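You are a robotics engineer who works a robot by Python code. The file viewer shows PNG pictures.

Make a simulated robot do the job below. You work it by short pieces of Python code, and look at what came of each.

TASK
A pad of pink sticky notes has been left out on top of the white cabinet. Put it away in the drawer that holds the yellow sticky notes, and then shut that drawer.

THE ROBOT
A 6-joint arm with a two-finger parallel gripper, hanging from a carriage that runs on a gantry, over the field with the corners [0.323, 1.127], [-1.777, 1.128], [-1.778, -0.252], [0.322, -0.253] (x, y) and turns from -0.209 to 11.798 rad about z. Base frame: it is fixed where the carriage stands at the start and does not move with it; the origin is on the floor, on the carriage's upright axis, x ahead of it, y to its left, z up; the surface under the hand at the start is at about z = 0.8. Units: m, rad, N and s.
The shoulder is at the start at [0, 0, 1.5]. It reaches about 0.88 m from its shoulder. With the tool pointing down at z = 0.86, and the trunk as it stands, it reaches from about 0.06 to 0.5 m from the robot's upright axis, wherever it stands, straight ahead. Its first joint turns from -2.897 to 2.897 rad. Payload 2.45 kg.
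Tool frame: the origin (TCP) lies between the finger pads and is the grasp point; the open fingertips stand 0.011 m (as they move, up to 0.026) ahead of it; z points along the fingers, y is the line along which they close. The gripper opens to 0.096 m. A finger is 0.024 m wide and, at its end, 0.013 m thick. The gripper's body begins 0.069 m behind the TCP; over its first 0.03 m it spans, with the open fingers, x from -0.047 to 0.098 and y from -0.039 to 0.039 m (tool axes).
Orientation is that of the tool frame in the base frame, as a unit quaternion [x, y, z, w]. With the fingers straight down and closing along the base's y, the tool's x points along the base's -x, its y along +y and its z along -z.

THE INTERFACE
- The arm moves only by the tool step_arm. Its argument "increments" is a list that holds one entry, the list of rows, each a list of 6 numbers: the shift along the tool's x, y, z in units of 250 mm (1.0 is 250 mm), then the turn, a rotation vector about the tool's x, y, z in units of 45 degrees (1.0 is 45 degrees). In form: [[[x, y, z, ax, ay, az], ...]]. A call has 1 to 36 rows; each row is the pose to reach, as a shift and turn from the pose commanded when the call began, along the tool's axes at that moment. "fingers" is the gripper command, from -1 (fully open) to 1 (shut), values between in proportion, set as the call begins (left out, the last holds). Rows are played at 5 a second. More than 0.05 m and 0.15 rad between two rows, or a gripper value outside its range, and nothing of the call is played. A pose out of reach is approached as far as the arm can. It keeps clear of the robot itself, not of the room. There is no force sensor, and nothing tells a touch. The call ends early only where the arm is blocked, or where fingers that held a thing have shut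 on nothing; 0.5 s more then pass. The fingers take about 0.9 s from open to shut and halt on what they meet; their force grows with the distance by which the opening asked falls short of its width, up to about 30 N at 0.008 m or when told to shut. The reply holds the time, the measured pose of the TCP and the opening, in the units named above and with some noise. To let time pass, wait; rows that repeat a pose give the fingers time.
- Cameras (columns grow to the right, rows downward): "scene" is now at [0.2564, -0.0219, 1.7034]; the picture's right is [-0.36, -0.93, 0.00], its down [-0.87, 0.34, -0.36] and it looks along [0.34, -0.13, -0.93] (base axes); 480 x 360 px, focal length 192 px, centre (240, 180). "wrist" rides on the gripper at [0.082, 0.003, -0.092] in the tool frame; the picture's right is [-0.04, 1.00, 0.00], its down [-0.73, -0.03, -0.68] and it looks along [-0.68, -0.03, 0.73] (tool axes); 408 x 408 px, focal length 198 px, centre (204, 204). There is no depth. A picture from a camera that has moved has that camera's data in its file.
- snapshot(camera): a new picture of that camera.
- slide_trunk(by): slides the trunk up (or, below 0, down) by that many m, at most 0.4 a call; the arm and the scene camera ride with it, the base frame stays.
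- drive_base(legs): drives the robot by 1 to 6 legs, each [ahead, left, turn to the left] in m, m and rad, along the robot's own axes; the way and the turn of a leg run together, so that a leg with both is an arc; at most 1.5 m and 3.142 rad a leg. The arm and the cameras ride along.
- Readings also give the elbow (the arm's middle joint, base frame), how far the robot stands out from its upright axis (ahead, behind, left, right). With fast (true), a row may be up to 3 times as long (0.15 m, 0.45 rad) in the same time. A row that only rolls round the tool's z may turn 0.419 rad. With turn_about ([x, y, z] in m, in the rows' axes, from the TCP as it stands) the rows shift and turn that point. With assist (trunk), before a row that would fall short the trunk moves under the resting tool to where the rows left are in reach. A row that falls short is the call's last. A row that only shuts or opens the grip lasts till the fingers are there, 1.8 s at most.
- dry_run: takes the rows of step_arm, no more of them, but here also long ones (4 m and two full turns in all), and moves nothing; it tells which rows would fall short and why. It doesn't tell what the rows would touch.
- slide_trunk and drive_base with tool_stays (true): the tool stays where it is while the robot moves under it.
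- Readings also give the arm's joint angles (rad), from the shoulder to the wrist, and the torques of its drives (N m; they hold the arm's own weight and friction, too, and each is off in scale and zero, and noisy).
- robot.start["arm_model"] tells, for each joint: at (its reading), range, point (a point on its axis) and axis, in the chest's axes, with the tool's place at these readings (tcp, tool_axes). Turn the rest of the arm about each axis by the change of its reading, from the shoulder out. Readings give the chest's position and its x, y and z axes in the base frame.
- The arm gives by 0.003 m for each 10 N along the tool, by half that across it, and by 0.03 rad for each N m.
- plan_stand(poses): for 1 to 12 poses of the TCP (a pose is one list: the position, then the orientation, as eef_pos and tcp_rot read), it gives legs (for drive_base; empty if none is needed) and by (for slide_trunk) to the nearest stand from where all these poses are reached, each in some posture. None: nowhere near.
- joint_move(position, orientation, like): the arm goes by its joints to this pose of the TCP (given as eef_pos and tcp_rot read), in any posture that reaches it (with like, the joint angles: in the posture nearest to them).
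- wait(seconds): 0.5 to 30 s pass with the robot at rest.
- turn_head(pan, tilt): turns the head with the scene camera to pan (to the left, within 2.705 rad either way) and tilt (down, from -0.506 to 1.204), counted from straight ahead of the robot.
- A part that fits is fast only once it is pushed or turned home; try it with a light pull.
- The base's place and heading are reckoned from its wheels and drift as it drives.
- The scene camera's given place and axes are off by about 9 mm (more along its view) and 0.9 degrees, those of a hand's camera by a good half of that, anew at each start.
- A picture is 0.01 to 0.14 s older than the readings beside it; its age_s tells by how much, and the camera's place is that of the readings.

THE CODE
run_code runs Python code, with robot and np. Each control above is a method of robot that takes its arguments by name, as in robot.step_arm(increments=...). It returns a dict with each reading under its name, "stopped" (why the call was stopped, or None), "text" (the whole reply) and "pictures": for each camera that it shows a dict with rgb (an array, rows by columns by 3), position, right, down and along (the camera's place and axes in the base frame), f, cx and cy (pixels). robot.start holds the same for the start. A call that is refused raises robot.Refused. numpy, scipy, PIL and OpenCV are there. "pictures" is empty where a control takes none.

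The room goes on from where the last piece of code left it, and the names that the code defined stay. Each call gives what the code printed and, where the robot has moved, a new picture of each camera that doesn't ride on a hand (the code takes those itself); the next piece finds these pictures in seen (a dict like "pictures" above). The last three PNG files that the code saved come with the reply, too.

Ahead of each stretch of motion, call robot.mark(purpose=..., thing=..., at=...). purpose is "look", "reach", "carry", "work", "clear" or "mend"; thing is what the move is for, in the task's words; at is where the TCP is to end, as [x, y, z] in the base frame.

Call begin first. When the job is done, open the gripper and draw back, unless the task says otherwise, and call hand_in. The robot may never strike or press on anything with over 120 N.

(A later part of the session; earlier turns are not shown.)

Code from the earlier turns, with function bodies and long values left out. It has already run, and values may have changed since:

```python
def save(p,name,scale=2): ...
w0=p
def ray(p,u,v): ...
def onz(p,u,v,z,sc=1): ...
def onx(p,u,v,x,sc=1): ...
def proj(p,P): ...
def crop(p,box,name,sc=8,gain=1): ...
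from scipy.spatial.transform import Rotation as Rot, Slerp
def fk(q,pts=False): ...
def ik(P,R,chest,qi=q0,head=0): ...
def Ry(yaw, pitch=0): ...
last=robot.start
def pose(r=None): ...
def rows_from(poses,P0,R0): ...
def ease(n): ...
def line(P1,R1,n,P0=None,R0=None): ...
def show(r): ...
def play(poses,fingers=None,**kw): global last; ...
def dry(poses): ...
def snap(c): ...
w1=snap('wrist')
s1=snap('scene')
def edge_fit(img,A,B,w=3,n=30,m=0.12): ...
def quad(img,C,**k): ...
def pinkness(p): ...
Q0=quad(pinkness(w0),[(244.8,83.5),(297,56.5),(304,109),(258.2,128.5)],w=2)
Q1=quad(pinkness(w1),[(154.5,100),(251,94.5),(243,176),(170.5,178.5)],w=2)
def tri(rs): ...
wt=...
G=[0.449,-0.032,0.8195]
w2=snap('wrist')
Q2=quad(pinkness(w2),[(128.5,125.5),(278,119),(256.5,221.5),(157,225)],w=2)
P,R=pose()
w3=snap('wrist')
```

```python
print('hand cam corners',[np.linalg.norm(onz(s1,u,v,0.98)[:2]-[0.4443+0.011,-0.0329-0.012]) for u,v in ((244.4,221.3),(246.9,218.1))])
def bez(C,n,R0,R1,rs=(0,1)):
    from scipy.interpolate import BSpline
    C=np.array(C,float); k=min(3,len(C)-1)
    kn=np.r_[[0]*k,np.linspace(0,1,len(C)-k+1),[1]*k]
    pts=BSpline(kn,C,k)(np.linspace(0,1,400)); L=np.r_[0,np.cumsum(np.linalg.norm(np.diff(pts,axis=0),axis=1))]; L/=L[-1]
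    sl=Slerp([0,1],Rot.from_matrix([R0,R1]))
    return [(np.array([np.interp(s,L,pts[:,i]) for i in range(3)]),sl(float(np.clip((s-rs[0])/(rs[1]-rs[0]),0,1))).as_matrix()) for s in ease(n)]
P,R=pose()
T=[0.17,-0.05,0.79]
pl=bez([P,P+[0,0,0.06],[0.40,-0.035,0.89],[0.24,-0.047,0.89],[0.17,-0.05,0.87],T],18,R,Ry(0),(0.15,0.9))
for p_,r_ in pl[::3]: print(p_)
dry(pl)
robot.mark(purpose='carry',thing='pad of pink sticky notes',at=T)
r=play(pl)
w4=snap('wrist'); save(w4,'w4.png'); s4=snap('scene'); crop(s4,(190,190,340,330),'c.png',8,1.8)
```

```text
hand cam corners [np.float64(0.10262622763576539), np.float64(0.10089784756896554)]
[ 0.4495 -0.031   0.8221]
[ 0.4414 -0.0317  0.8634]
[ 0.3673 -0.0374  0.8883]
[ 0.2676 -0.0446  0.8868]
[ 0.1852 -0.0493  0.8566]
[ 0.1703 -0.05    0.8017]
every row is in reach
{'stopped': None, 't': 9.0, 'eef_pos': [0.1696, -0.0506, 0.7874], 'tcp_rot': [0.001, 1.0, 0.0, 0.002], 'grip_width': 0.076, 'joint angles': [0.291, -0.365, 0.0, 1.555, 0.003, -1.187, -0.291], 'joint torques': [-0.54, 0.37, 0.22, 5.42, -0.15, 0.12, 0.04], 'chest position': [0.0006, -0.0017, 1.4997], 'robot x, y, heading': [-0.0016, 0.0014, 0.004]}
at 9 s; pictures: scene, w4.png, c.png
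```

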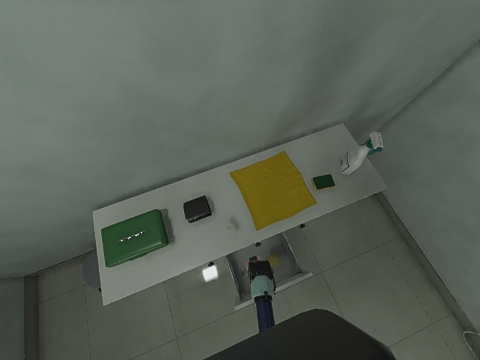

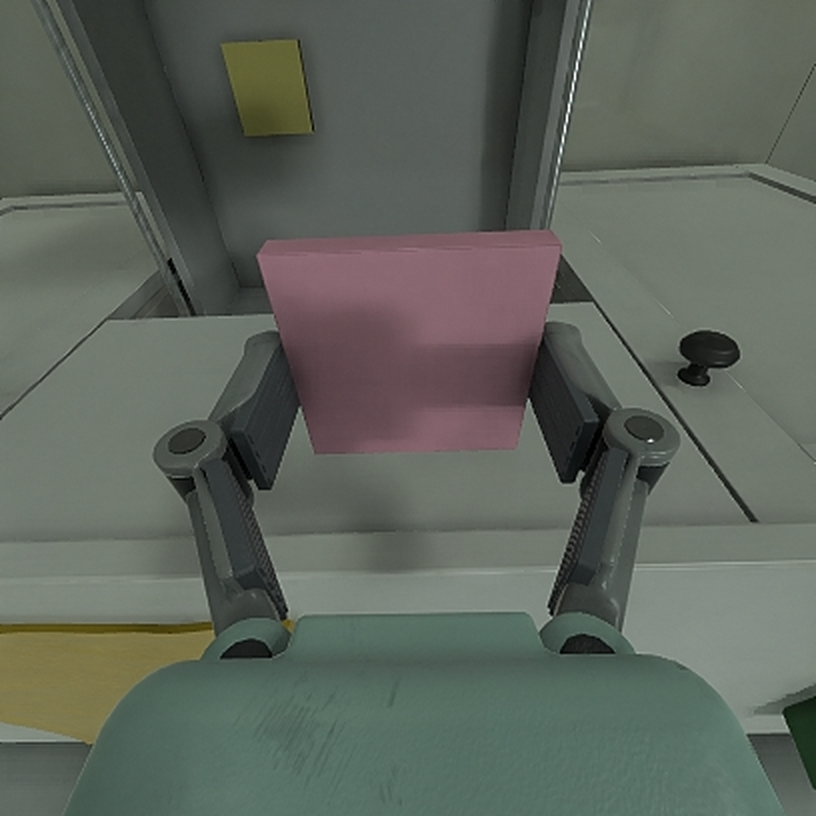

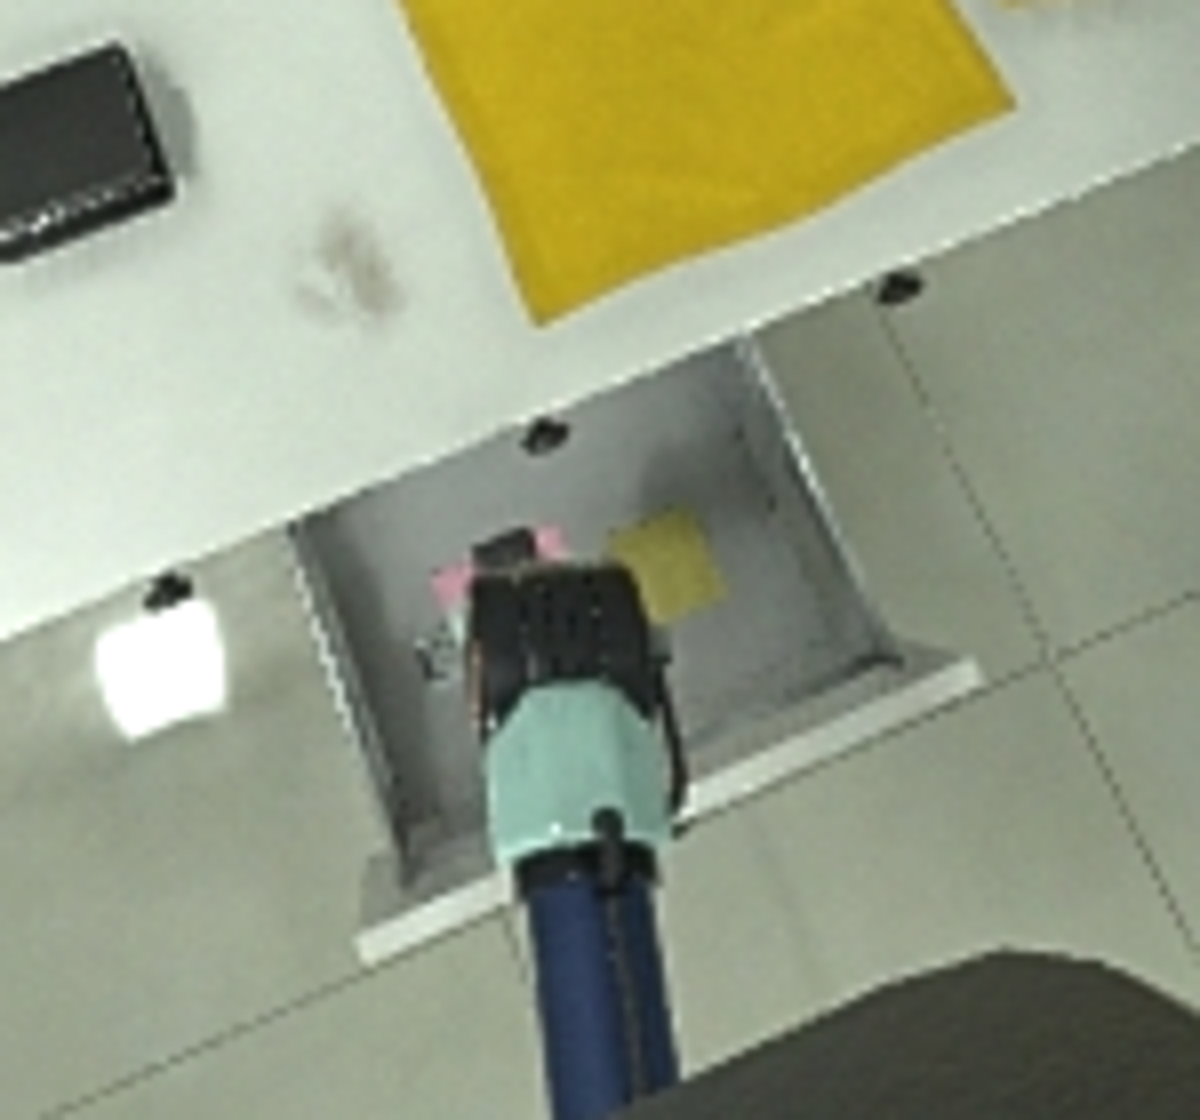

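```python
def fixw(p):
    q=dict(p); q['position']=p['position']+0.006*p['along']; return q
def yellowness(p):
    a=p['rgb'].astype(float); return a[...,0]/2+a[...,1]/2-a[...,2]
W4=fixw(w4)
Y4=quad(yellowness(w4),[(110.5,22),(149.5,20),(156,66),(122.5,67.5)],w=2); print(Y4)
for z in (0.42,0.38,0.35,0.33):
    Y=np.array([onz(W4,*q,z) for q in Y4]); e=np.roll(Y,-1,0)-Y; print(z,Y.mean(0),np.linalg.norm(e,axis=1))
print('top edge',onz(W4,400,570,0.8,2),onz(W4,100,577,0.8,2),onz(W4,750,562,0.8,2))
for x in (0.268,0.275,0.285):
    print(x,[onx(W4,u,v,x,2) for u,v in ((106,320),(594,302),(755,520),(400,530),(560,172))])
for z in (0.8,0.9,1.0): print('box',onz(s4,190+470/8,190+545/8,z),onz(s4,190+530/8,190+527/8,z))
print('pink',onz(s4,190+430/8,190+572/8,.778),onz(s4,190+556/8,190+522/8,.778))
print('knob',onz(s4,190+548/8,190+455/8,.68))
for z in (0.6,0.55,0.5): print('front',[onz(s4,190+u/8,190+v/8,z) for u,v in ((355,935),(366,968),(972,658),(985,685),(682,835))])
```

```text
[[110.0445  21.5196]
 [148.9922  19.545 ]
 [156.6764  66.3373]
 [122.4585  68.2609]]
0.42 [ 0.1206 -0.1731  0.42  ] [0.0663 0.0653 0.0661 0.0659]
0.38 [ 0.1231 -0.1841  0.38  ] [0.0721 0.071  0.0719 0.0717]
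0.35 [ 0.125  -0.1923  0.35  ] [0.0765 0.0753 0.0763 0.076 ]
0.33 [ 0.1262 -0.1978  0.33  ] [0.0794 0.0782 0.0792 0.0789]
top edge [ 0.2548 -0.0587  0.8   ] [ 0.2551 -0.1877  0.8   ] [0.2547 0.0844 0.8   ]
0.268 [array([ 0.268 , -0.3324,  0.5541]), array([0.268 , 0.1077, 0.5582]), array([0.268 , 0.1103, 0.7734]), array([ 0.268 , -0.0598,  0.7739]), array([0.268 , 0.2028, 0.1135])]
0.275 [array([ 0.275 , -0.3438,  0.5413]), array([0.275 , 0.1139, 0.5455]), array([0.275 , 0.1167, 0.7693]), array([ 0.275 , -0.0603,  0.7698]), array([0.275 , 0.2128, 0.0831])]
0.285 [array([ 0.285 , -0.3599,  0.523 ]), array([0.285 , 0.1228, 0.5275]), array([0.285 , 0.1257, 0.7635]), array([ 0.285 , -0.061 ,  0.7641]), array([0.285 , 0.2271, 0.0398])]
box [ 0.2295 -0.0524  0.8   ] [ 0.2261 -0.0864  0.8   ]
box [ 0.2325 -0.049   0.9   ] [ 0.2294 -0.0793  0.9   ]
box [ 0.2355 -0.0456  1.    ] [ 0.2328 -0.0721  1.    ]
pink [ 0.224  -0.0272  0.778 ] [ 0.2225 -0.1026  0.778 ]
knob [ 0.2568 -0.122   0.68  ]
front [array([0.0438, 0.0902, 0.6   ]), array([0.0253, 0.0899, 0.6   ]), array([ 0.0427, -0.3374,  0.6   ]), array([ 0.0257, -0.3376,  0.6   ]), array([ 0.0198, -0.1194,  0.6   ])]
front [array([0.0342, 0.0952, 0.55  ]), array([0.0149, 0.095 , 0.55  ]), array([ 0.033 , -0.3517,  0.55  ]), array([ 0.0152, -0.3519,  0.55  ]), array([ 0.0091, -0.1238,  0.55  ])]
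front [array([0.0246, 0.1003, 0.5   ]), array([0.0044, 0.1001, 0.5   ]), array([ 0.0233, -0.366 ,  0.5   ]), array([ 0.0048, -0.3662,  0.5   ]), array([-0.0016, -0.1283,  0.5   ])]
at 9 s; pictures: none, as the robot has not moved
```

```python
for cz in (1.15,1.18):
    q=np.array(last['joint angles']); print(cz)
    for P_,R_ in (([0.16,-0.055,0.355],Ry(0)),([0.16,-0.07,0.55],Ry(0)),([0.1,-0.13,0.62],Ry(0,10)),([0.0,-0.17,0.62],Ry(0,22)),([-0.06,-0.175,0.58],Ry(0,33)),([-0.06,-0.175,0.51],Ry(0,35)),([0.05,-0.175,0.51],Ry(0,35)),([0.13,-0.175,0.51],Ry(0,35)),([0.25,-0.175,0.51],Ry(0,35)),([0.15,-0.175,0.6],Ry(0,35))):
        q,e,ok=ik(P_,R_,np.array([0,0,cz]),q); print('  ',P_,q,round(e,4),ok,'elbow',fk(q,True)[2][3]+[0,0,cz])
```

```text
1.15
   [0.16, -0.055, 0.355] [ 0.3313 -0.2251  0.      1.1123  0.0001 -0.8873 -0.3315] 0.0 True elbow [-0.0411  0.0142  0.7968]
   [0.16, -0.07, 0.55] [ 0.4126 -0.4704  0.      2.0086  0.0001 -1.5382 -0.4127] 0.0 True elbow [-0.1172  0.0513  0.8179]
   [0.1, -0.13, 0.62] [ 1.1289 -0.576   0.      2.2823  0.158  -1.6304 -1.1136] 0.0 True elbow [-0.0693  0.1466  0.8332]
   [0.0, -0.17, 0.62] [ 2.0249 -0.4367  0.      2.1649  0.3617 -1.8835 -1.9397] 0.0 True elbow [0.0512 0.1048 0.8138]
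   [-0.06, -0.175, 0.58] [ 2.372  -0.2517  0.      1.8363  0.4269 -1.9853 -2.2782] 0.0 True elbow [0.038  0.0367 0.7981]
   [-0.06, -0.175, 0.51] [ 2.3895 -0.1919  0.      1.5352  0.4138 -1.7961 -2.39  ] 0.0 True elbow [0.0231 0.0216 0.7955]
   [0.05, -0.175, 0.51] [ 1.9856 -0.3656  0.      1.6711  0.5527 -1.5791 -2.059 ] 0.0 True elbow [0.0373 0.0846 0.8063]
   [0.13, -0.175, 0.51] [ 1.554  -0.408   0.      1.6985  0.6313 -1.3328 -1.7211] 0.0 True elbow [-0.0018  0.1069  0.8106]
   [0.25, -0.175, 0.51] [ 0.9584 -0.3059  0.      1.6286  0.5822 -1.0231 -1.1923] 0.0 True elbow [-0.0413  0.0588  0.8014]
   [0.15, -0.175, 0.6] [ 1.4405 -0.4689  0.      2.0404  0.6069 -1.4968 -1.4636] 0.0 True elbow [-0.0165  0.1264  0.8177]
1.18
   [0.16, -0.055, 0.355] [ 0.3313 -0.1327  0.      0.8801  0.0001 -0.7474 -0.3315] 0.0 True elbow [-0.0101  0.0035  0.8243]
   [0.16, -0.07, 0.55] [ 0.4126 -0.4536  0.      1.8988  0.0001 -1.4452 -0.4127] 0.0 True elbow [-0.112   0.0491  0.8458]
   [0.1, -0.13, 0.62] [ 1.1289 -0.573   0.      2.1828  0.1578 -1.535  -1.1287] 0.0 True elbow [-0.0689  0.1458  0.8628]
   [0.0, -0.17, 0.62] [ 2.0249 -0.4358  0.      2.0662  0.3524 -1.792  -1.975 ] 0.0 True elbow [0.0511 0.1045 0.8437]
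   [-0.06, -0.175, 0.58] [ 2.372  -0.2388  0.      1.7263  0.4116 -1.8966 -2.3206] 0.0 True elbow [0.0347 0.0336 0.8274]
   [-0.06, -0.175, 0.51] [ 2.3895 -0.1573  0.      1.3974  0.4064 -1.7014 -2.4318] 0.0 True elbow [0.0142 0.0133 0.8246]
   [0.05, -0.175, 0.51] [ 1.9856 -0.3296  0.      1.5383  0.5544 -1.4967 -2.11  ] 0.0 True elbow [0.0323 0.0733 0.8332]
   [0.13, -0.175, 0.51] [ 1.554  -0.3711  0.      1.5663  0.6475 -1.2563 -1.7802] 0.0 True elbow [-0.0016  0.0943  0.8369]
   [0.25, -0.175, 0.51] [ 0.9584 -0.2709  0.      1.4946  0.6196 -0.9414 -1.2596] 0.0 True elbow [-0.0342  0.0488  0.8291]
   [0.15, -0.175, 0.6] [ 1.4405 -0.4548  0.      1.9327  0.613  -1.4201 -1.5175] 0.0 True elbow [-0.0159  0.1217  0.8459]
at 9 s; pictures: none, as the robot has not moved
```

```python
P,R=pose()
robot.mark(purpose='carry',thing='pad of pink sticky notes',at=list(P+[0,0,-0.32]))
last=robot.slide_trunk(by=-0.32); show(last)
w5=snap('wrist'); save(w5,'w5.png'); s5=snap('scene'); crop(s5,(180,190,360,360),'c.png',6,1.8)
```

```text
{'stopped': None, 't': 13.3, 'eef_pos': [0.17, -0.05, 0.4689], 'tcp_rot': [0.001, 1.0, 0.0, 0.002], 'grip_width': 0.076, 'joint angles': [0.293, -0.365, 0.0, 1.555, 0.003, -1.189, -0.291], 'joint torques': [-0.24, 1.32, 0.06, 4.95, -0.08, 0.15, 0.03], 'chest position': [0.0003, -0.0007, 1.1813], 'robot x, y, heading': [-0.0016, 0.0014, 0.004]}
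at 13 s; pictures: scene, w5.png, c.png
```

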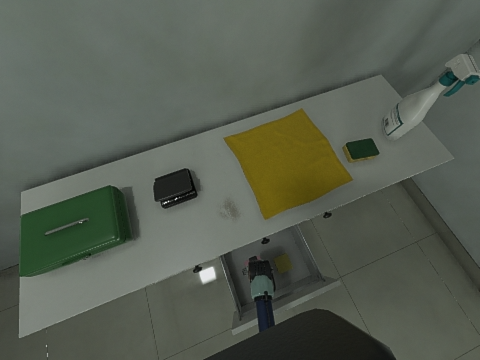

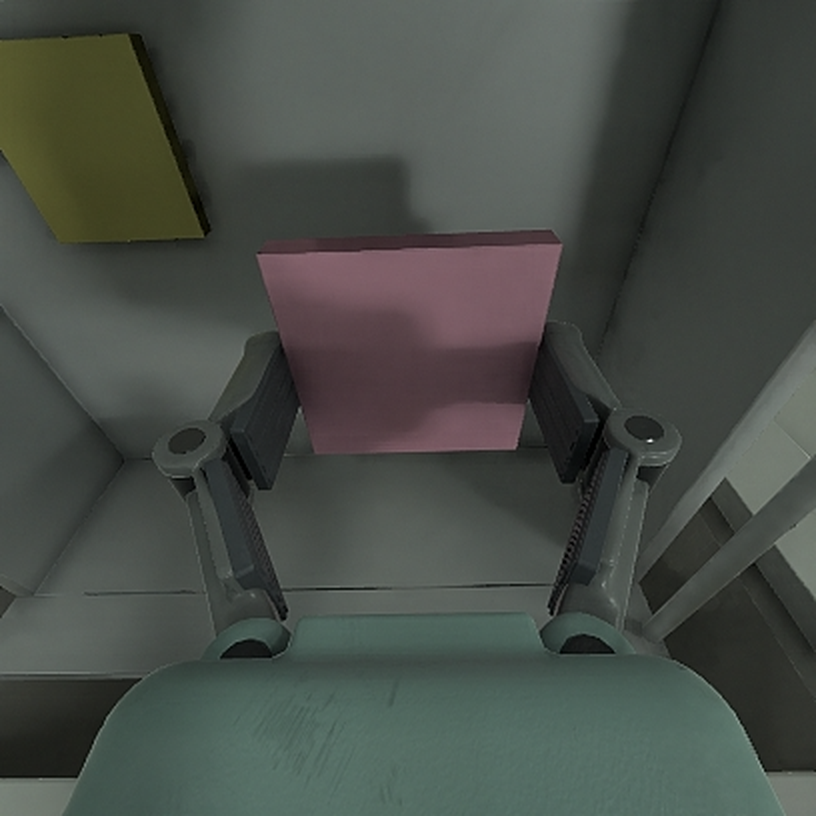

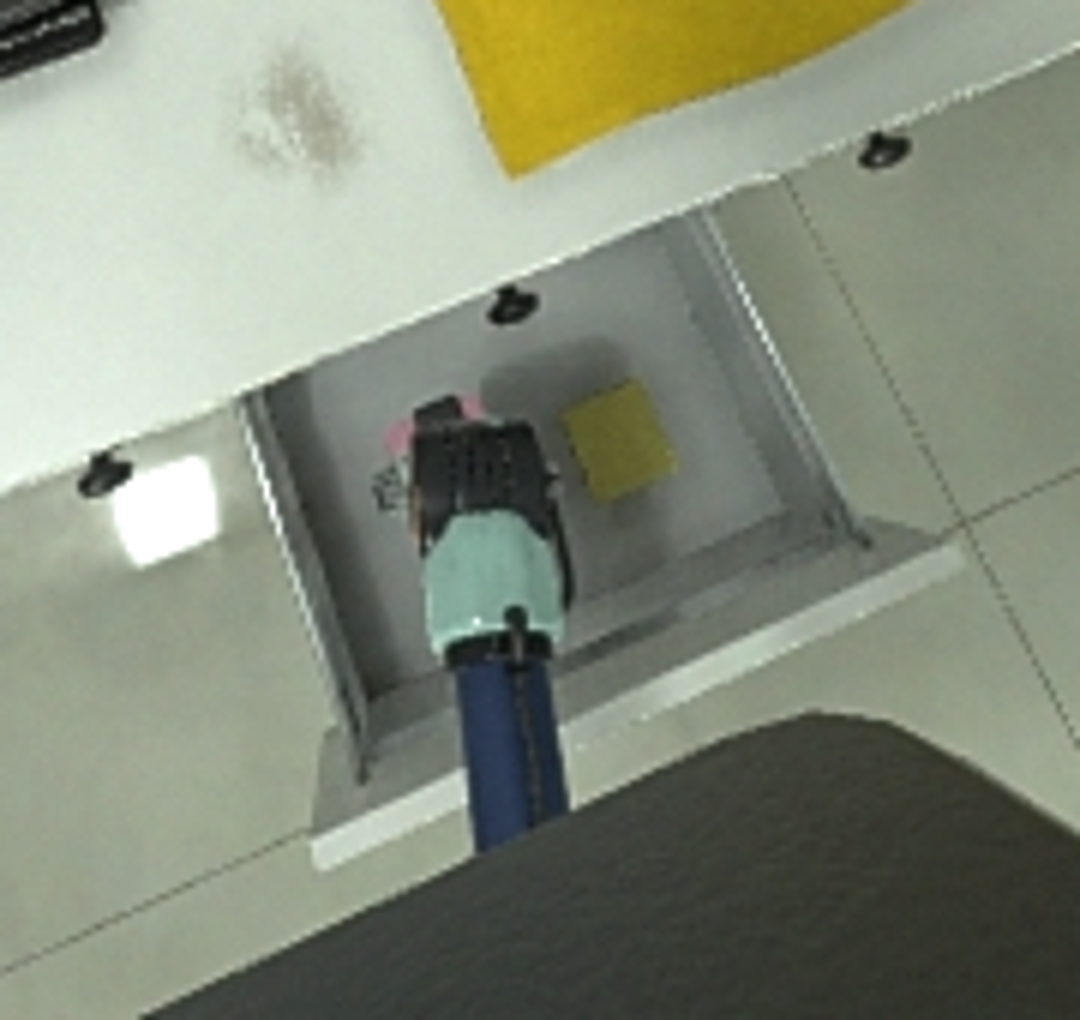

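```python
W5=fixw(w5)
crop(w5,(0,5,120,135),'c.png',8,2.5)
crop(w4,(100,10,170,80),'c1.png',12,2)
for a,b in (((355,935),(310,838)),((366,968),(318,872)),((972,658),(958,537)),((985,685),(968,563)),((546,437),(513,306))):
    print(tri([ray(s4,190+a[0]/8,190+a[1]/8),ray(s5,180+b[0]/6,190+b[1]/6)]))
```

```text
(array([0.0354, 0.0951, 0.5551]), [0.00047055125516289227, 0.00047055125516297873])
(array([0.014 , 0.0973, 0.5423]), [0.001654317859451709, 0.0016543178594517138])
(array([ 0.03  , -0.3551,  0.5372]), [0.0005364932869613699, 0.0005364932869613084])
(array([ 0.0072, -0.3625,  0.5124]), [0.00018324300478422202, 0.00018324300478430108])
(array([ 0.2676, -0.1349,  0.5833]), [0.0005509101813810059, 0.0005509101813809677])
at 13 s; pictures: c.png, c1.png
```

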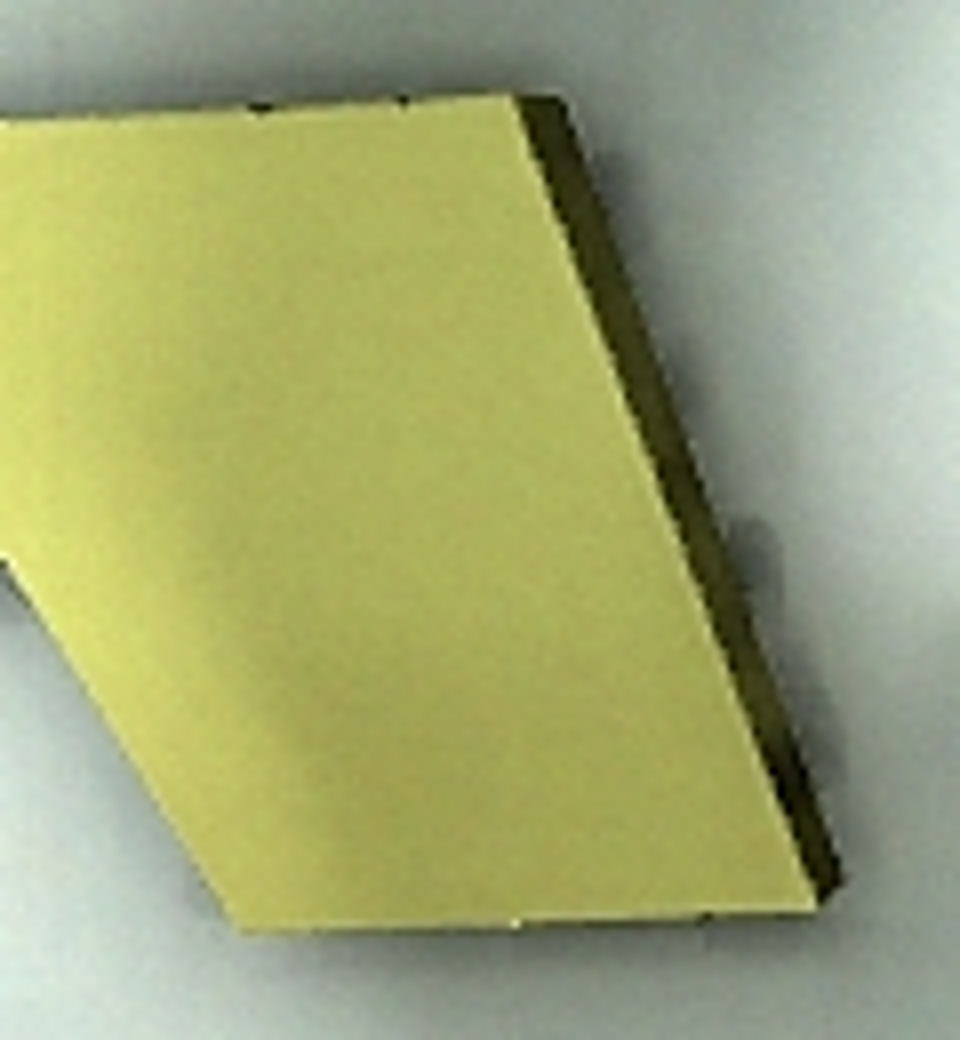

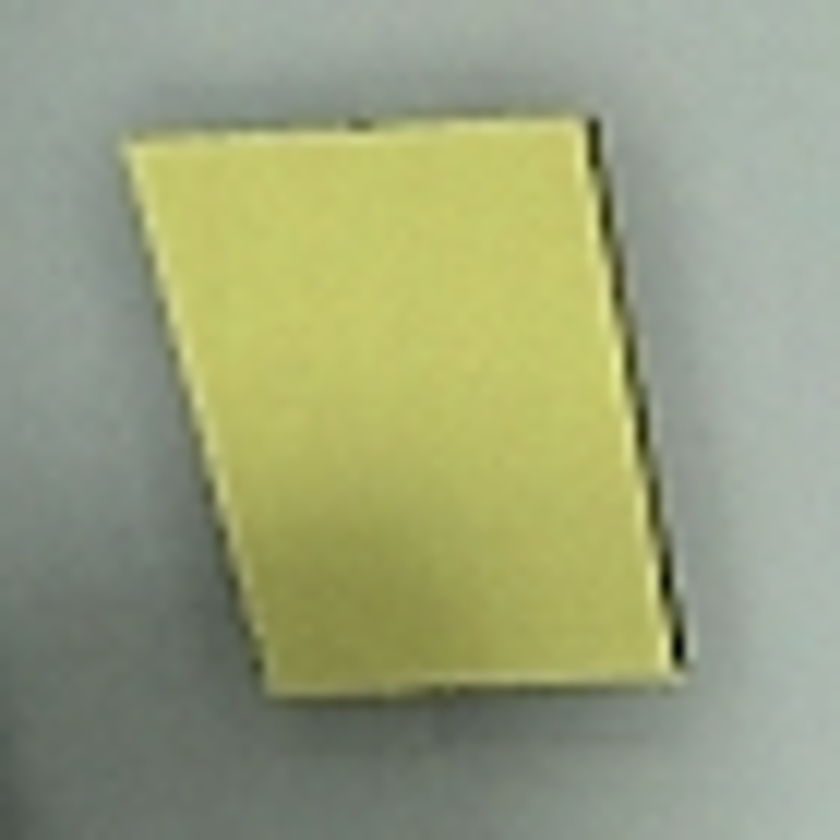

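```python
A=[(585,118),(673,680),(268,696)]; B=[(513,94),(818,911),(237,935)]
for a,b in zip(A,B): print(tri([ray(W4,100+a[0]/12,10+a[1]/12),ray(W5,b[0]/8,5+b[1]/8)]))
for z in (0.345,0.35,0.355):
    Y=np.array([onz(W5,b[0]/8,5+b[1]/8,z) for b in B]); print(z,np.linalg.norm(np.diff(Y,axis=0),axis=1))
t=onz(W5,513/8,5+94/8,.35); o,d=ray(W5,565/8,5+96/8); print(t,o+d*(t[1]-o[1])/d[1])
Q5=quad(pinkness(w5),[(129,127),(281,122),(258.5,224.5),(157.5,226.5)],w=2)
WT=fixw(wt)
for z in (0.008,0.010,0.012):
    Y=np.array([onz(WT,*q,z) for q in Q5]); e=np.roll(Y,-1,0)-Y; print(z,Y.mean(0),np.linalg.norm(e,axis=1))
print('left wall',onz(W5,718,2,.34,2),onz(W5,600,355,.34,2))
```

```text
(array([ 0.0863, -0.1555,  0.3435]), [0.0013968120762886094, 0.0013968120762885999])
(array([ 0.1644, -0.1587,  0.3382]), [0.0006249702029411589, 0.0006249702029411923])
(array([ 0.1626, -0.2335,  0.3431]), [0.000750718187648441, 0.0007507181876484909])
0.345 [0.0766 0.0766]
0.35 [0.0747 0.0748]
0.355 [0.0729 0.0729]
[ 0.0851 -0.1521  0.35  ] [ 0.0852 -0.1521  0.3401]
0.008 [ 0.0044 -0.0003  0.008 ] [0.0739 0.0736 0.0735 0.0739]
0.01 [ 0.0029 -0.0003  0.01  ] [0.0754 0.0752 0.0751 0.0754]
0.012 [ 0.0014 -0.0003  0.012 ] [0.077  0.0767 0.0766 0.077 ]
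left wall [0.086  0.0704 0.34  ] [0.2488 0.0723 0.34  ]
at 13 s; pictures: none, as the robot has not moved
```

```python
T=[0.163,-0.06,0.3565]
pl=line(T,Ry(0),10)
robot.mark(purpose='carry',thing='pad of pink sticky notes',at=T)
r=play(pl)
w6=snap('wrist'); save(w6,'w6.png')
```

```text
{'stopped': None, 't': 15.6, 'eef_pos': [0.1642, -0.0613, 0.3587], 'tcp_rot': [0.001, 1.0, 0.002, 0.0], 'grip_width': 0.076, 'joint angles': [0.358, -0.127, 0.0, 0.89, 0.003, -0.763, -0.358], 'joint torques': [0.22, 1.3, -0.02, 1.2, 0.05, 0.39, -0.09], 'chest position': [0.0002, -0.0006, 1.1818], 'robot x, y, heading': [-0.0016, 0.0014, 0.004]}
at 16 s; pictures: scene, w6.png
```

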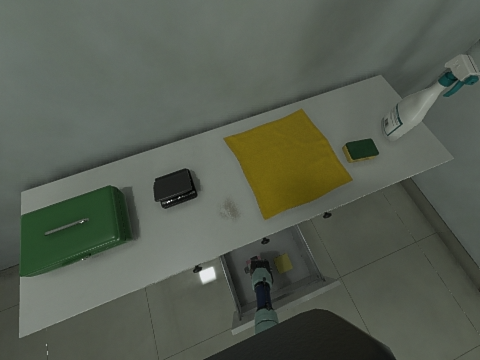

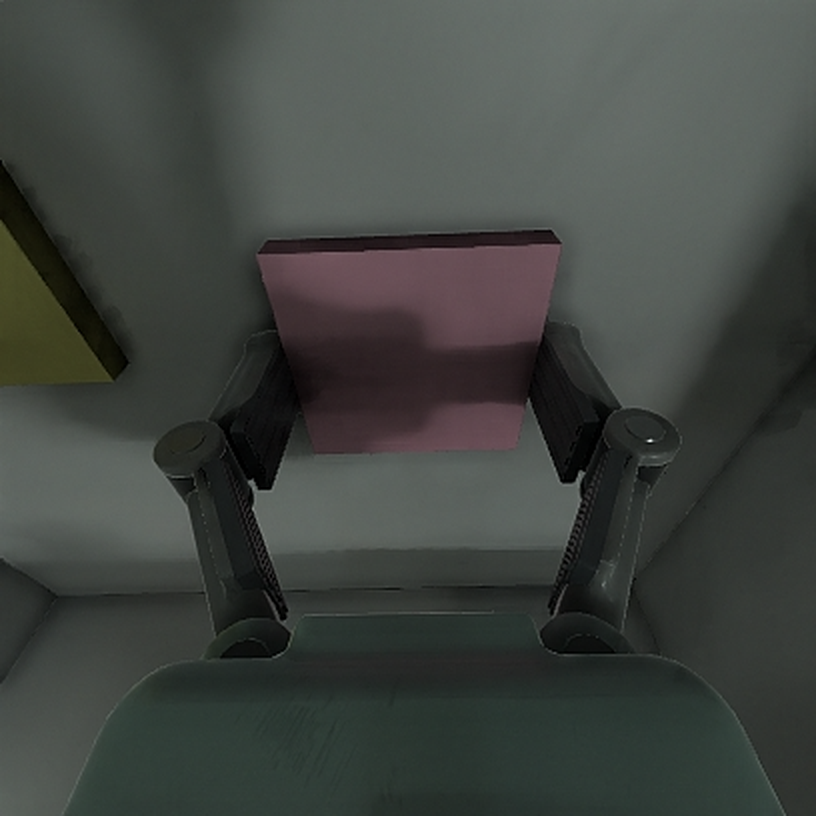

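```python
W6=fixw(w6)
print(tri([ray(W5,818/8,5+911/8),ray(W6,114/2,381/2)]),tri([ray(W5,846/8,5+884/8),ray(W6,129/2,364/2)]))
P,R=pose()
T=[-0.065,-0.178,0.605]
pl_out=bez([P,P+[0,0,0.12],[0.158,-0.075,0.60],[0.09,-0.15,0.635],[0.0,-0.178,0.635],T],22,R,Ry(0,33),(0.4,1.0))
body=np.array([[0.012,0,0.026],[-0.012,0,0.026],[0.105,0,-0.065],[0.105,0,-0.11],[-0.047,0,-0.069],[-0.05,0,-0.26]])
q=np.array(last['joint angles']); ch=np.array(last['chest position'])
for P_,R_ in pl_out:
    q,e,ok=ik(P_,R_,ch,q); Bp=P_+body@R_.T
    d=np.hypot(np.maximum(np.abs(Bp[:,0]-0.007)-0.012,0),np.maximum(Bp[:,2]-0.555,0))
    print(P_,q.round(2),ok,'front',d.min().round(3),'maxx',Bp[:,0].max().round(3))
dry(pl_out)
```

```text
(array([ 0.1594, -0.1529,  0.3507]), [0.00038277466820752653, 0.0003827746682074707]) (array([ 0.1589, -0.1521,  0.3426]), [0.00039704233117996503, 0.00039704233117996503])
[ 0.1642 -0.0613  0.3612] [ 0.36 -0.13  0.    0.9   0.01 -0.77 -0.36] True front 0.04 maxx 0.214
[ 0.1642 -0.0613  0.3685] [ 0.36 -0.16  0.    0.97  0.01 -0.81 -0.36] True front 0.04 maxx 0.214
[ 0.1642 -0.0614  0.3806] [ 0.36 -0.19  0.    1.06  0.01 -0.87 -0.36] True front 0.04 maxx 0.214
[ 0.1641 -0.0616  0.3972] [ 0.36 -0.24  0.    1.17  0.   -0.93 -0.36] True front 0.04 maxx 0.214
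[ 0.1639 -0.062   0.418 ] [ 0.36 -0.28  0.    1.29  0.   -1.01 -0.36] True front 0.04 maxx 0.214
[ 0.1634 -0.0628  0.4425] [ 0.37 -0.33  0.    1.43  0.   -1.1  -0.37] True front 0.039 maxx 0.213
[ 0.1626 -0.0643  0.4701] [ 0.38 -0.37  0.    1.56  0.   -1.19 -0.38] True front 0.039 maxx 0.213
[ 0.1609 -0.0669  0.5004] [ 0.4  -0.41  0.    1.69  0.   -1.29 -0.4 ] True front 0.038 maxx 0.211
[ 0.1578 -0.0715  0.5323] [ 0.43 -0.44  0.    1.83  0.   -1.39 -0.43] True front 0.054 maxx 0.208
[ 0.1516 -0.0798  0.5645] [ 0.5  -0.49  0.    1.96  0.02 -1.45 -0.5 ] True front 0.076 maxx 0.197
[ 0.1398 -0.094   0.5935] [ 0.67 -0.54  0.    2.08  0.06 -1.47 -0.67] True front 0.094 maxx 0.18
[ 0.1207 -0.1136  0.6142] [ 0.93 -0.58  0.    2.16  0.13 -1.49 -0.94] True front 0.099 maxx 0.156
[ 0.0959 -0.1336  0.6254] [ 1.25 -0.58  0.    2.19  0.22 -1.54 -1.24] True front 0.083 maxx 0.126
[ 0.0685 -0.1501  0.6307] [ 1.55 -0.56  0.    2.18  0.3  -1.62 -1.53] True front 0.066 maxx 0.093
[ 0.0406 -0.162   0.6322] [ 1.79 -0.51  0.    2.15  0.35 -1.72 -1.76] True front 0.052 maxx 0.061
[ 0.0141 -0.1697  0.6299] [ 1.99 -0.45  0.    2.09  0.38 -1.8  -1.93] True front 0.046 maxx 0.035
[-0.0095 -0.1741  0.6251] [ 2.13 -0.39  0.    2.03  0.4  -1.87 -2.05] True front 0.042 maxx 0.013
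[-0.0293 -0.1765  0.6193] [ 2.23 -0.34  0.    1.96  0.41 -1.91 -2.15] True front 0.042 maxx -0.006
[-0.0448 -0.1775  0.6136] [ 2.3  -0.29  0.    1.89  0.42 -1.94 -2.21] True front 0.045 maxx -0.021
[-0.056  -0.1779  0.609 ] [ 2.34 -0.26  0.    1.84  0.42 -1.96 -2.26] True front 0.047 maxx -0.032
[-0.0628 -0.178   0.606 ] [ 2.37 -0.24  0.    1.81  0.42 -1.97 -2.29] True front 0.049 maxx -0.039
[-0.065 -0.178  0.605] [ 2.38 -0.23  0.    1.8   0.42 -1.97 -2.29] True front 0.05 maxx -0.041
every row is in reach
at 16 s; pictures: scene
```

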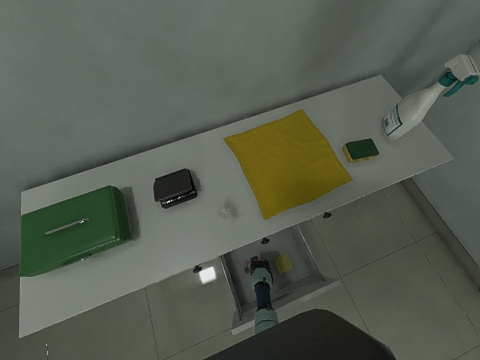

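```python
P,R=pose()
robot.mark(purpose='clear',thing='pad of pink sticky notes',at=list(P))
last=robot.step_arm(increments=[[[0,0,0,0,0,0]]],fingers=-1); show(last)
assert last['grip_width']>0.092
P,R=pose()
dense=[(P,R)]+bez([P,P+[0,0,0.12],[0.158,-0.075,0.60],[0.09,-0.15,0.635],[0.0,-0.178,0.635],T],120,R,Ry(0,33),(0.4,1.0))
q=np.array(last['joint angles']); qs=[]
for P_,R_ in dense:
    q,_,_=ik(P_,R_,ch,q); qs.append(q)
dq=np.abs(np.diff(qs,axis=0)).max(1); dp=np.linalg.norm(np.diff([d[0] for d in dense],axis=0),axis=1)
L=np.r_[0,np.cumsum(np.hypot(dp,0.15*dq))]; L/=L[-1]
n=26; v=np.minimum(1,np.minimum(np.arange(1,n+1),np.arange(n,0,-1))/5); ss=np.clip(np.cumsum(v)/v.sum(),0,1)
sl=Slerp(L,Rot.from_matrix([d[1] for d in dense])); PP=np.array([d[0] for d in dense])
pl=[(np.array([np.interp(s,L,PP[:,i]) for i in range(3)]),sl(s).as_matrix()) for s in ss]
robot.mark(purpose='reach',thing='drawer that holds the yellow sticky notes',at=T)
r=play(pl)
w7=snap('wrist'); save(w7,'w7.png'); s7=snap('scene'); crop(s7,(180,190,360,360),'c.png',6,1.8)
```

```text
{'stopped': None, 't': 16.3, 'eef_pos': [0.1628, -0.0592, 0.3547], 'tcp_rot': [0.001, 1.0, 0.001, 0.001], 'grip_width': 0.0961, 'joint angles': [0.356, -0.117, 0.0, 0.86, 0.003, -0.742, -0.356], 'joint torques': [-0.09, 2.76, 0.11, 3.24, -0.04, -0.04, 0.01], 'chest position': [0.0002, -0.0007, 1.1812], 'robot x, y, heading': [-0.0016, 0.0014, 0.004]}
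{'stopped': None, 't': 21.9, 'eef_pos': [-0.0647, -0.1784, 0.6051], 'tcp_rot': [0.003, 0.959, 0.002, 0.283], 'grip_width': 0.0961, 'joint angles': [2.375, -0.232, 0.0, 1.803, 0.422, -1.974, -2.283], 'joint torques': [-0.55, 3.36, -0.07, 5.82, 0.46, -0.33, 0.07], 'chest position': [0.0001, -0.0007, 1.1814], 'robot x, y, heading': [-0.0016, 0.0014, 0.004]}
at 22 s; pictures: scene, w7.png, c.png
```

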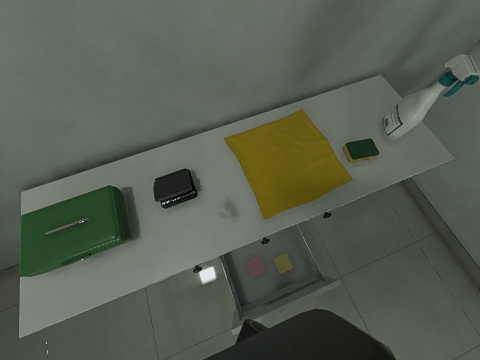

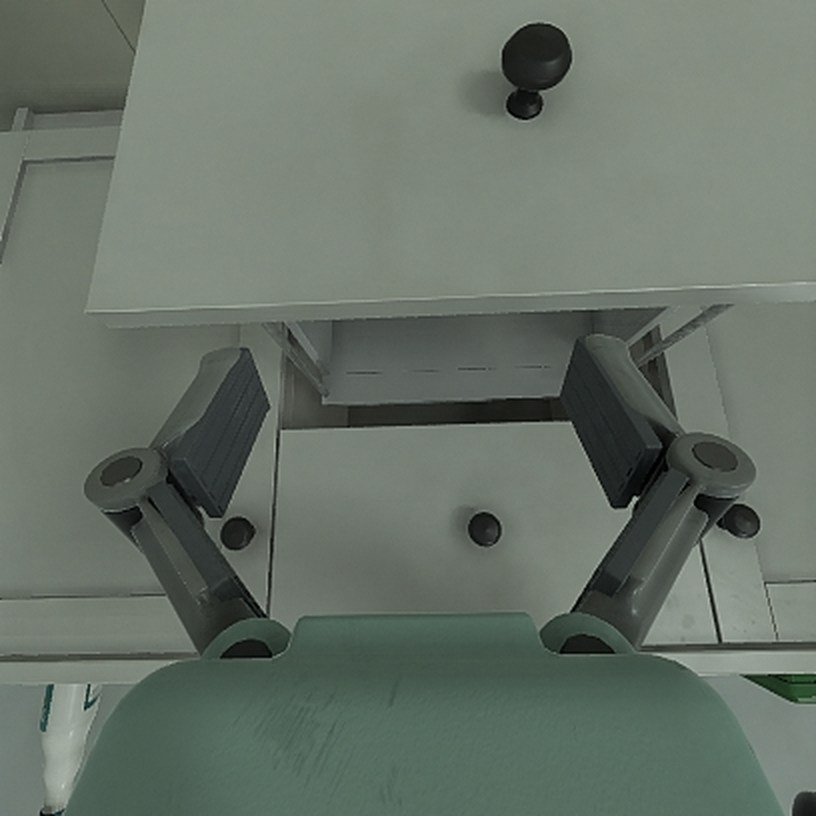

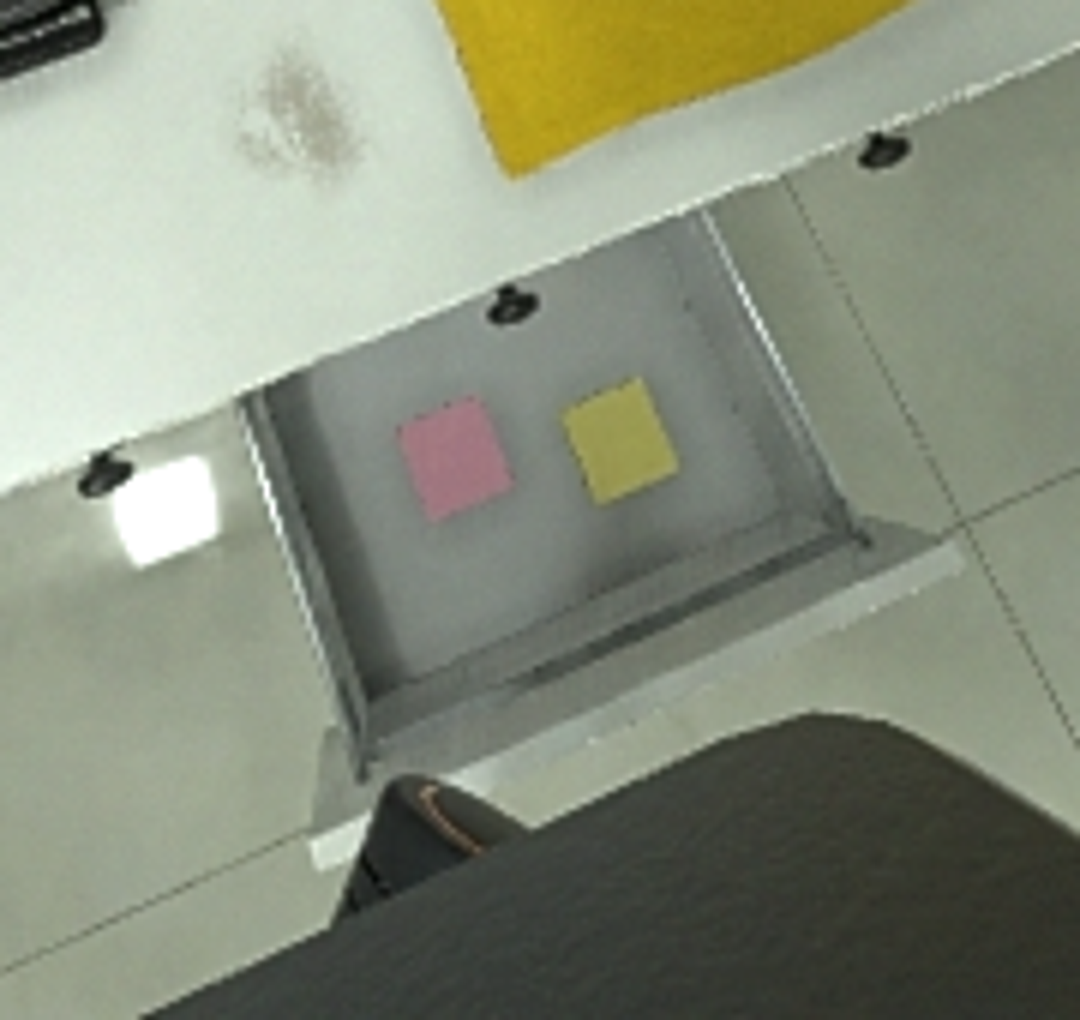

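```python
W7=fixw(w7)
print('top drawer lower right corner',tri([ray(W4,106/2,320/2),ray(W7,281/2,430/2)]))
print('top drawer upper left corner',tri([ray(W4,755/2,521/2),ray(W7,720/2,642/2)]))
print('left knob',tri([ray(W4,709/2,349/2),ray(W7,741/2,521/2)]))
for z in (0.535,0.545,0.555): print(z,onz(W7,86,312,z,2),onz(W7,400,299,z,2),onz(W7,810,283,z,2))
for x in (-0.015,-0.005,0.005): print('knob base',onx(W7,524,104,x,2))
print('top knob',onx(W7,485,529,0.25,2), onx(W7,281,430,.275,2))
print('top edge',tri([ray(W4,106/2,320/2),ray(W7,281/2,430/2)]), onz(W5,30,778,0.545,2),onz(W5,790,771,0.545,2),onx(W5,30,778,0.275,2))
```

```text
top drawer lower right corner (array([ 0.2739, -0.3413,  0.543 ]), [0.0006970823347988302, 0.000697082334798701])
top drawer upper left corner (array([0.2705, 0.1127, 0.7724]), [0.0003463923208324866, 0.0003463923208324084])
left knob (array([0.251 , 0.1447, 0.6572]), [0.00021959964418761111, 0.00021959964418762112])
0.535 [-0.0015 -0.3447  0.535 ] [-0.001  -0.1843  0.535 ] [0.0005 0.0157 0.535 ]
0.545 [-0.019  -0.3281  0.545 ] [-0.0186 -0.1835  0.545 ] [-0.0172 -0.0032  0.545 ]
0.555 [-0.0365 -0.3115  0.555 ] [-0.0361 -0.1827  0.555 ] [-0.0349 -0.0221  0.555 ]
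knob base [-0.015  -0.1164  0.4329]
knob base [-0.005  -0.1127  0.4205]
knob base [ 0.005  -0.1091  0.4081]
top knob [ 0.25   -0.1136  0.6587] [ 0.275  -0.3411  0.5424]
top edge (array([ 0.2739, -0.3413,  0.543 ]), [0.0006970823347988302, 0.000697082334798701]) [ 0.2198 -0.1464  0.545 ] [0.2168 0.0337 0.545 ] [ 0.275  -0.1886  0.5409]
at 22 s; pictures: none, as the robot has not moved
```

```python
P,R=pose()
RP=Ry(0,35)
a=[(-0.065,0.600),(-0.066,0.586),(-0.066,0.566),(-0.065,0.545),(-0.061,0.526),(-0.053,0.513),(-0.044,0.507),(-0.035,0.505)]
sl=Slerp([0,1],Rot.from_matrix([R,RP]))
pl=[(np.array([x,-0.178,z]),sl((i+1)/len(a)).as_matrix()) for i,(x,z) in enumerate(a)]
v=np.array([8,8,10,13,16,18,19,19,19,19,19,19,19,18,16,13,10,8,6,4,3,2],float)
XE=0.248
pl+=[(np.array([x,-0.178,0.505]),RP) for x in -0.035+np.cumsum(v)/v.sum()*(XE+0.035)]
dry(pl)
robot.mark(purpose='work',thing='drawer that holds the yellow sticky notes',at=[XE,-0.178,0.505])
r=play(pl,fingers=1)
w8=snap('wrist'); save(w8,'w8.png'); s8=snap('scene'); crop(s8,(180,190,360,360),'c.png',6,1.8)
```

```text
every row is in reach
{'stopped': None, 't': 28.2, 'eef_pos': [0.2482, -0.1773, 0.5047], 'tcp_rot': [-0.002, 0.954, 0.0, 0.299], 'grip_width': 0.0, 'joint angles': [0.97, -0.26, 0.0, 1.47, 0.625, -0.939, -1.285], 'joint torques': [-0.32, 2.5, 0.04, 5.95, 0.57, 0.23, 0.06], 'chest position': [0.0003, -0.0007, 1.1814], 'robot x, y, heading': [-0.0016, 0.0014, 0.004]}
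at 28 s; pictures: scene, w8.png, c.png
```

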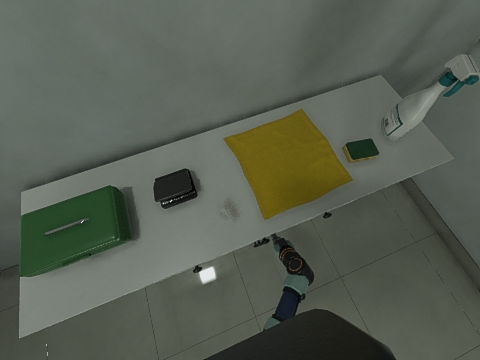

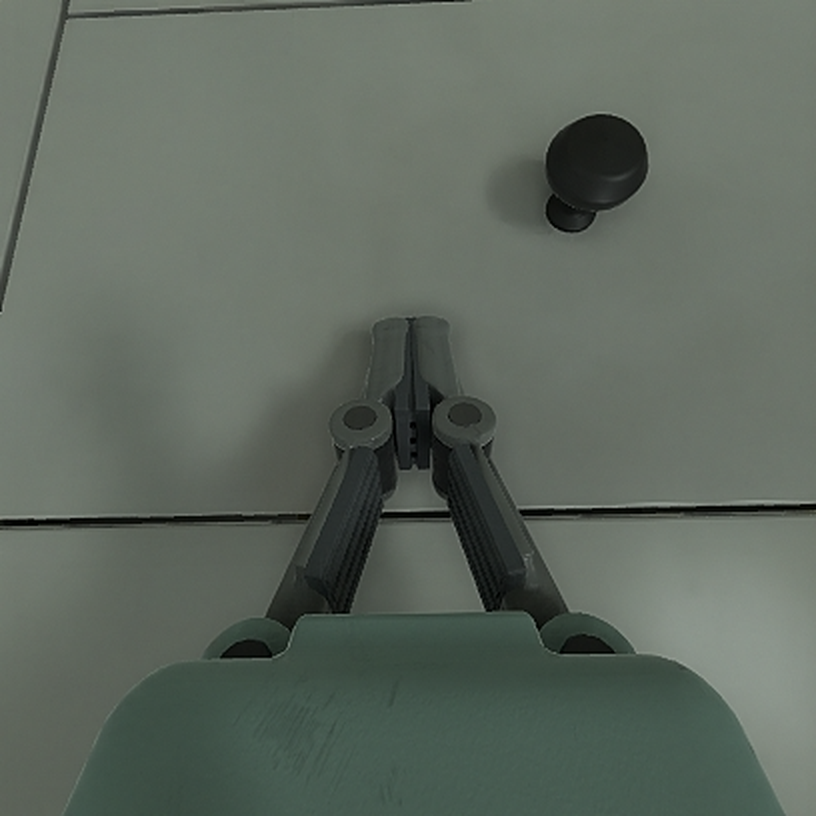

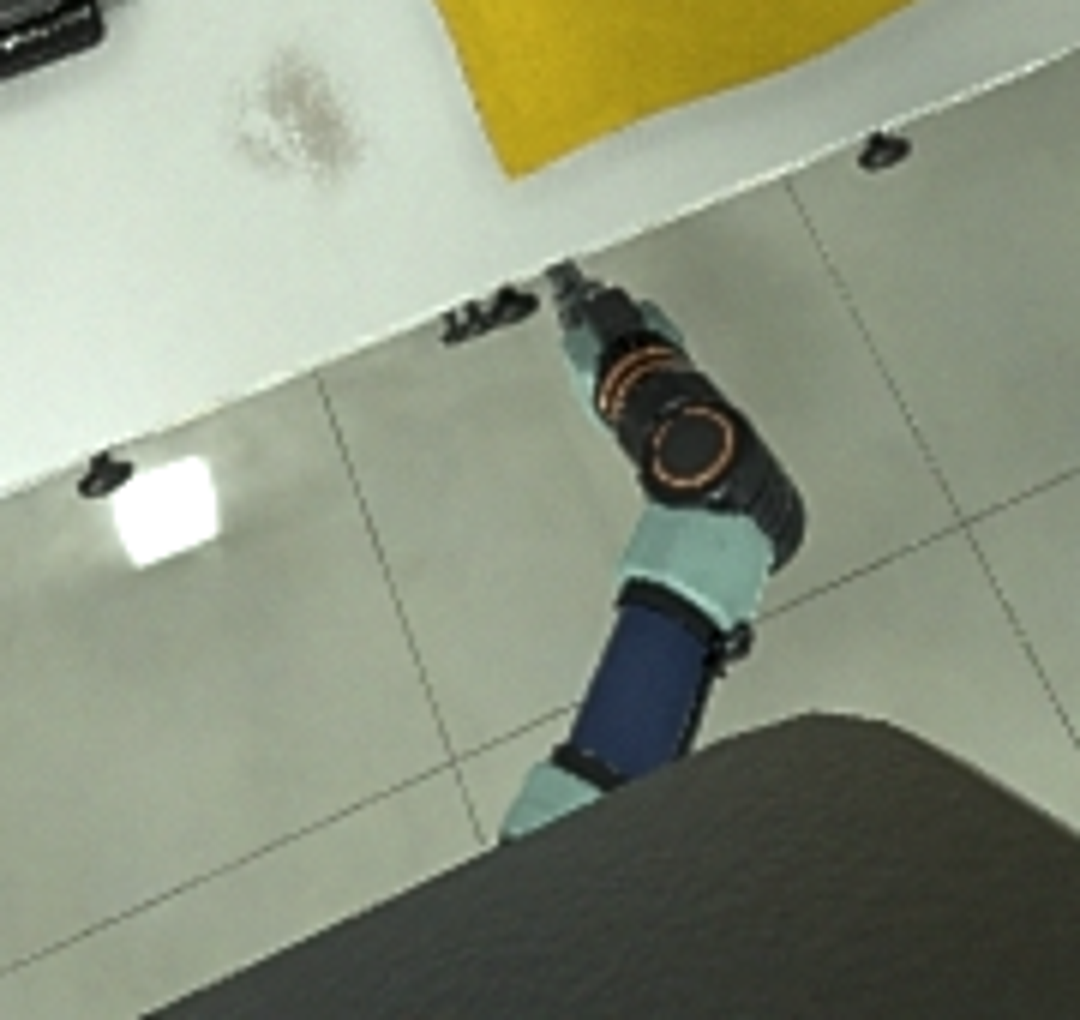

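```python
ims=[snap('wrist') for _ in range(4)]
av=dict(w8); av['rgb']=np.mean([i['rgb'] for i in ims],0)
crop(av,(0,0,70,60),'c.png',14,1.8); crop(av,(0,235,140,285),'c1.png',9,1.8)
W8=fixw(w8)
print(onx(W8,571,212,0.273,2),onx(W8,100,516,0.273,2),onx(W8,100,524,0.273,2),onx(W8,68,19,0.273,2))
```

```text
[ 0.273  -0.114   0.4255] [ 0.273  -0.2886  0.5392] [ 0.273  -0.2882  0.5419] [ 0.273  -0.3383  0.31  ]
at 28 s; pictures: c.png, c1.png
```

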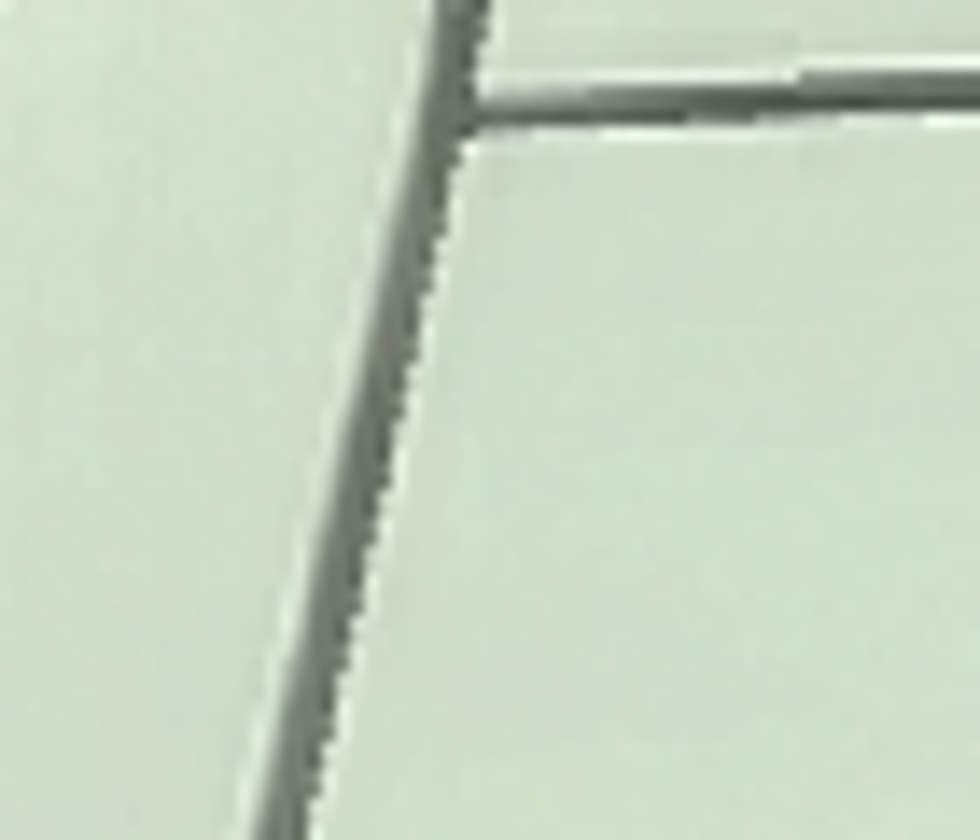

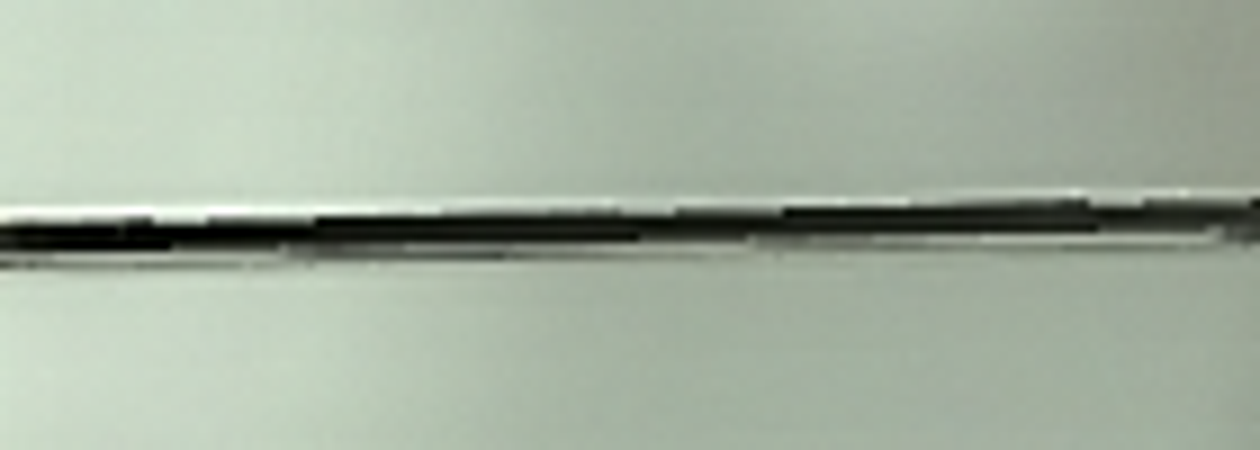

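```python
T=[0.12,-0.178,0.57]
robot.mark(purpose='clear',thing='drawer that holds the yellow sticky notes',at=T)
r=play(line(T,RP,8),fingers=-1)
w9=snap('wrist'); save(w9,'w9.png'); s9=snap('scene'); save(s9,'s9.png',3)
```

```text
{'stopped': None, 't': 30.2, 'eef_pos': [0.1199, -0.1768, 0.5703], 'tcp_rot': [-0.004, 0.953, -0.001, 0.302], 'grip_width': 0.0959, 'joint angles': [1.614, -0.429, 0.0, 1.813, 0.618, -1.443, -1.721], 'joint torques': [-0.66, 0.8, 0.04, 5.83, 0.73, -0.03, 0.04], 'chest position': [0.0002, -0.0006, 1.1814], 'robot x, y, heading': [-0.0016, 0.0014, 0.004]}
at 30 s; pictures: scene, w9.png, s9.png
```

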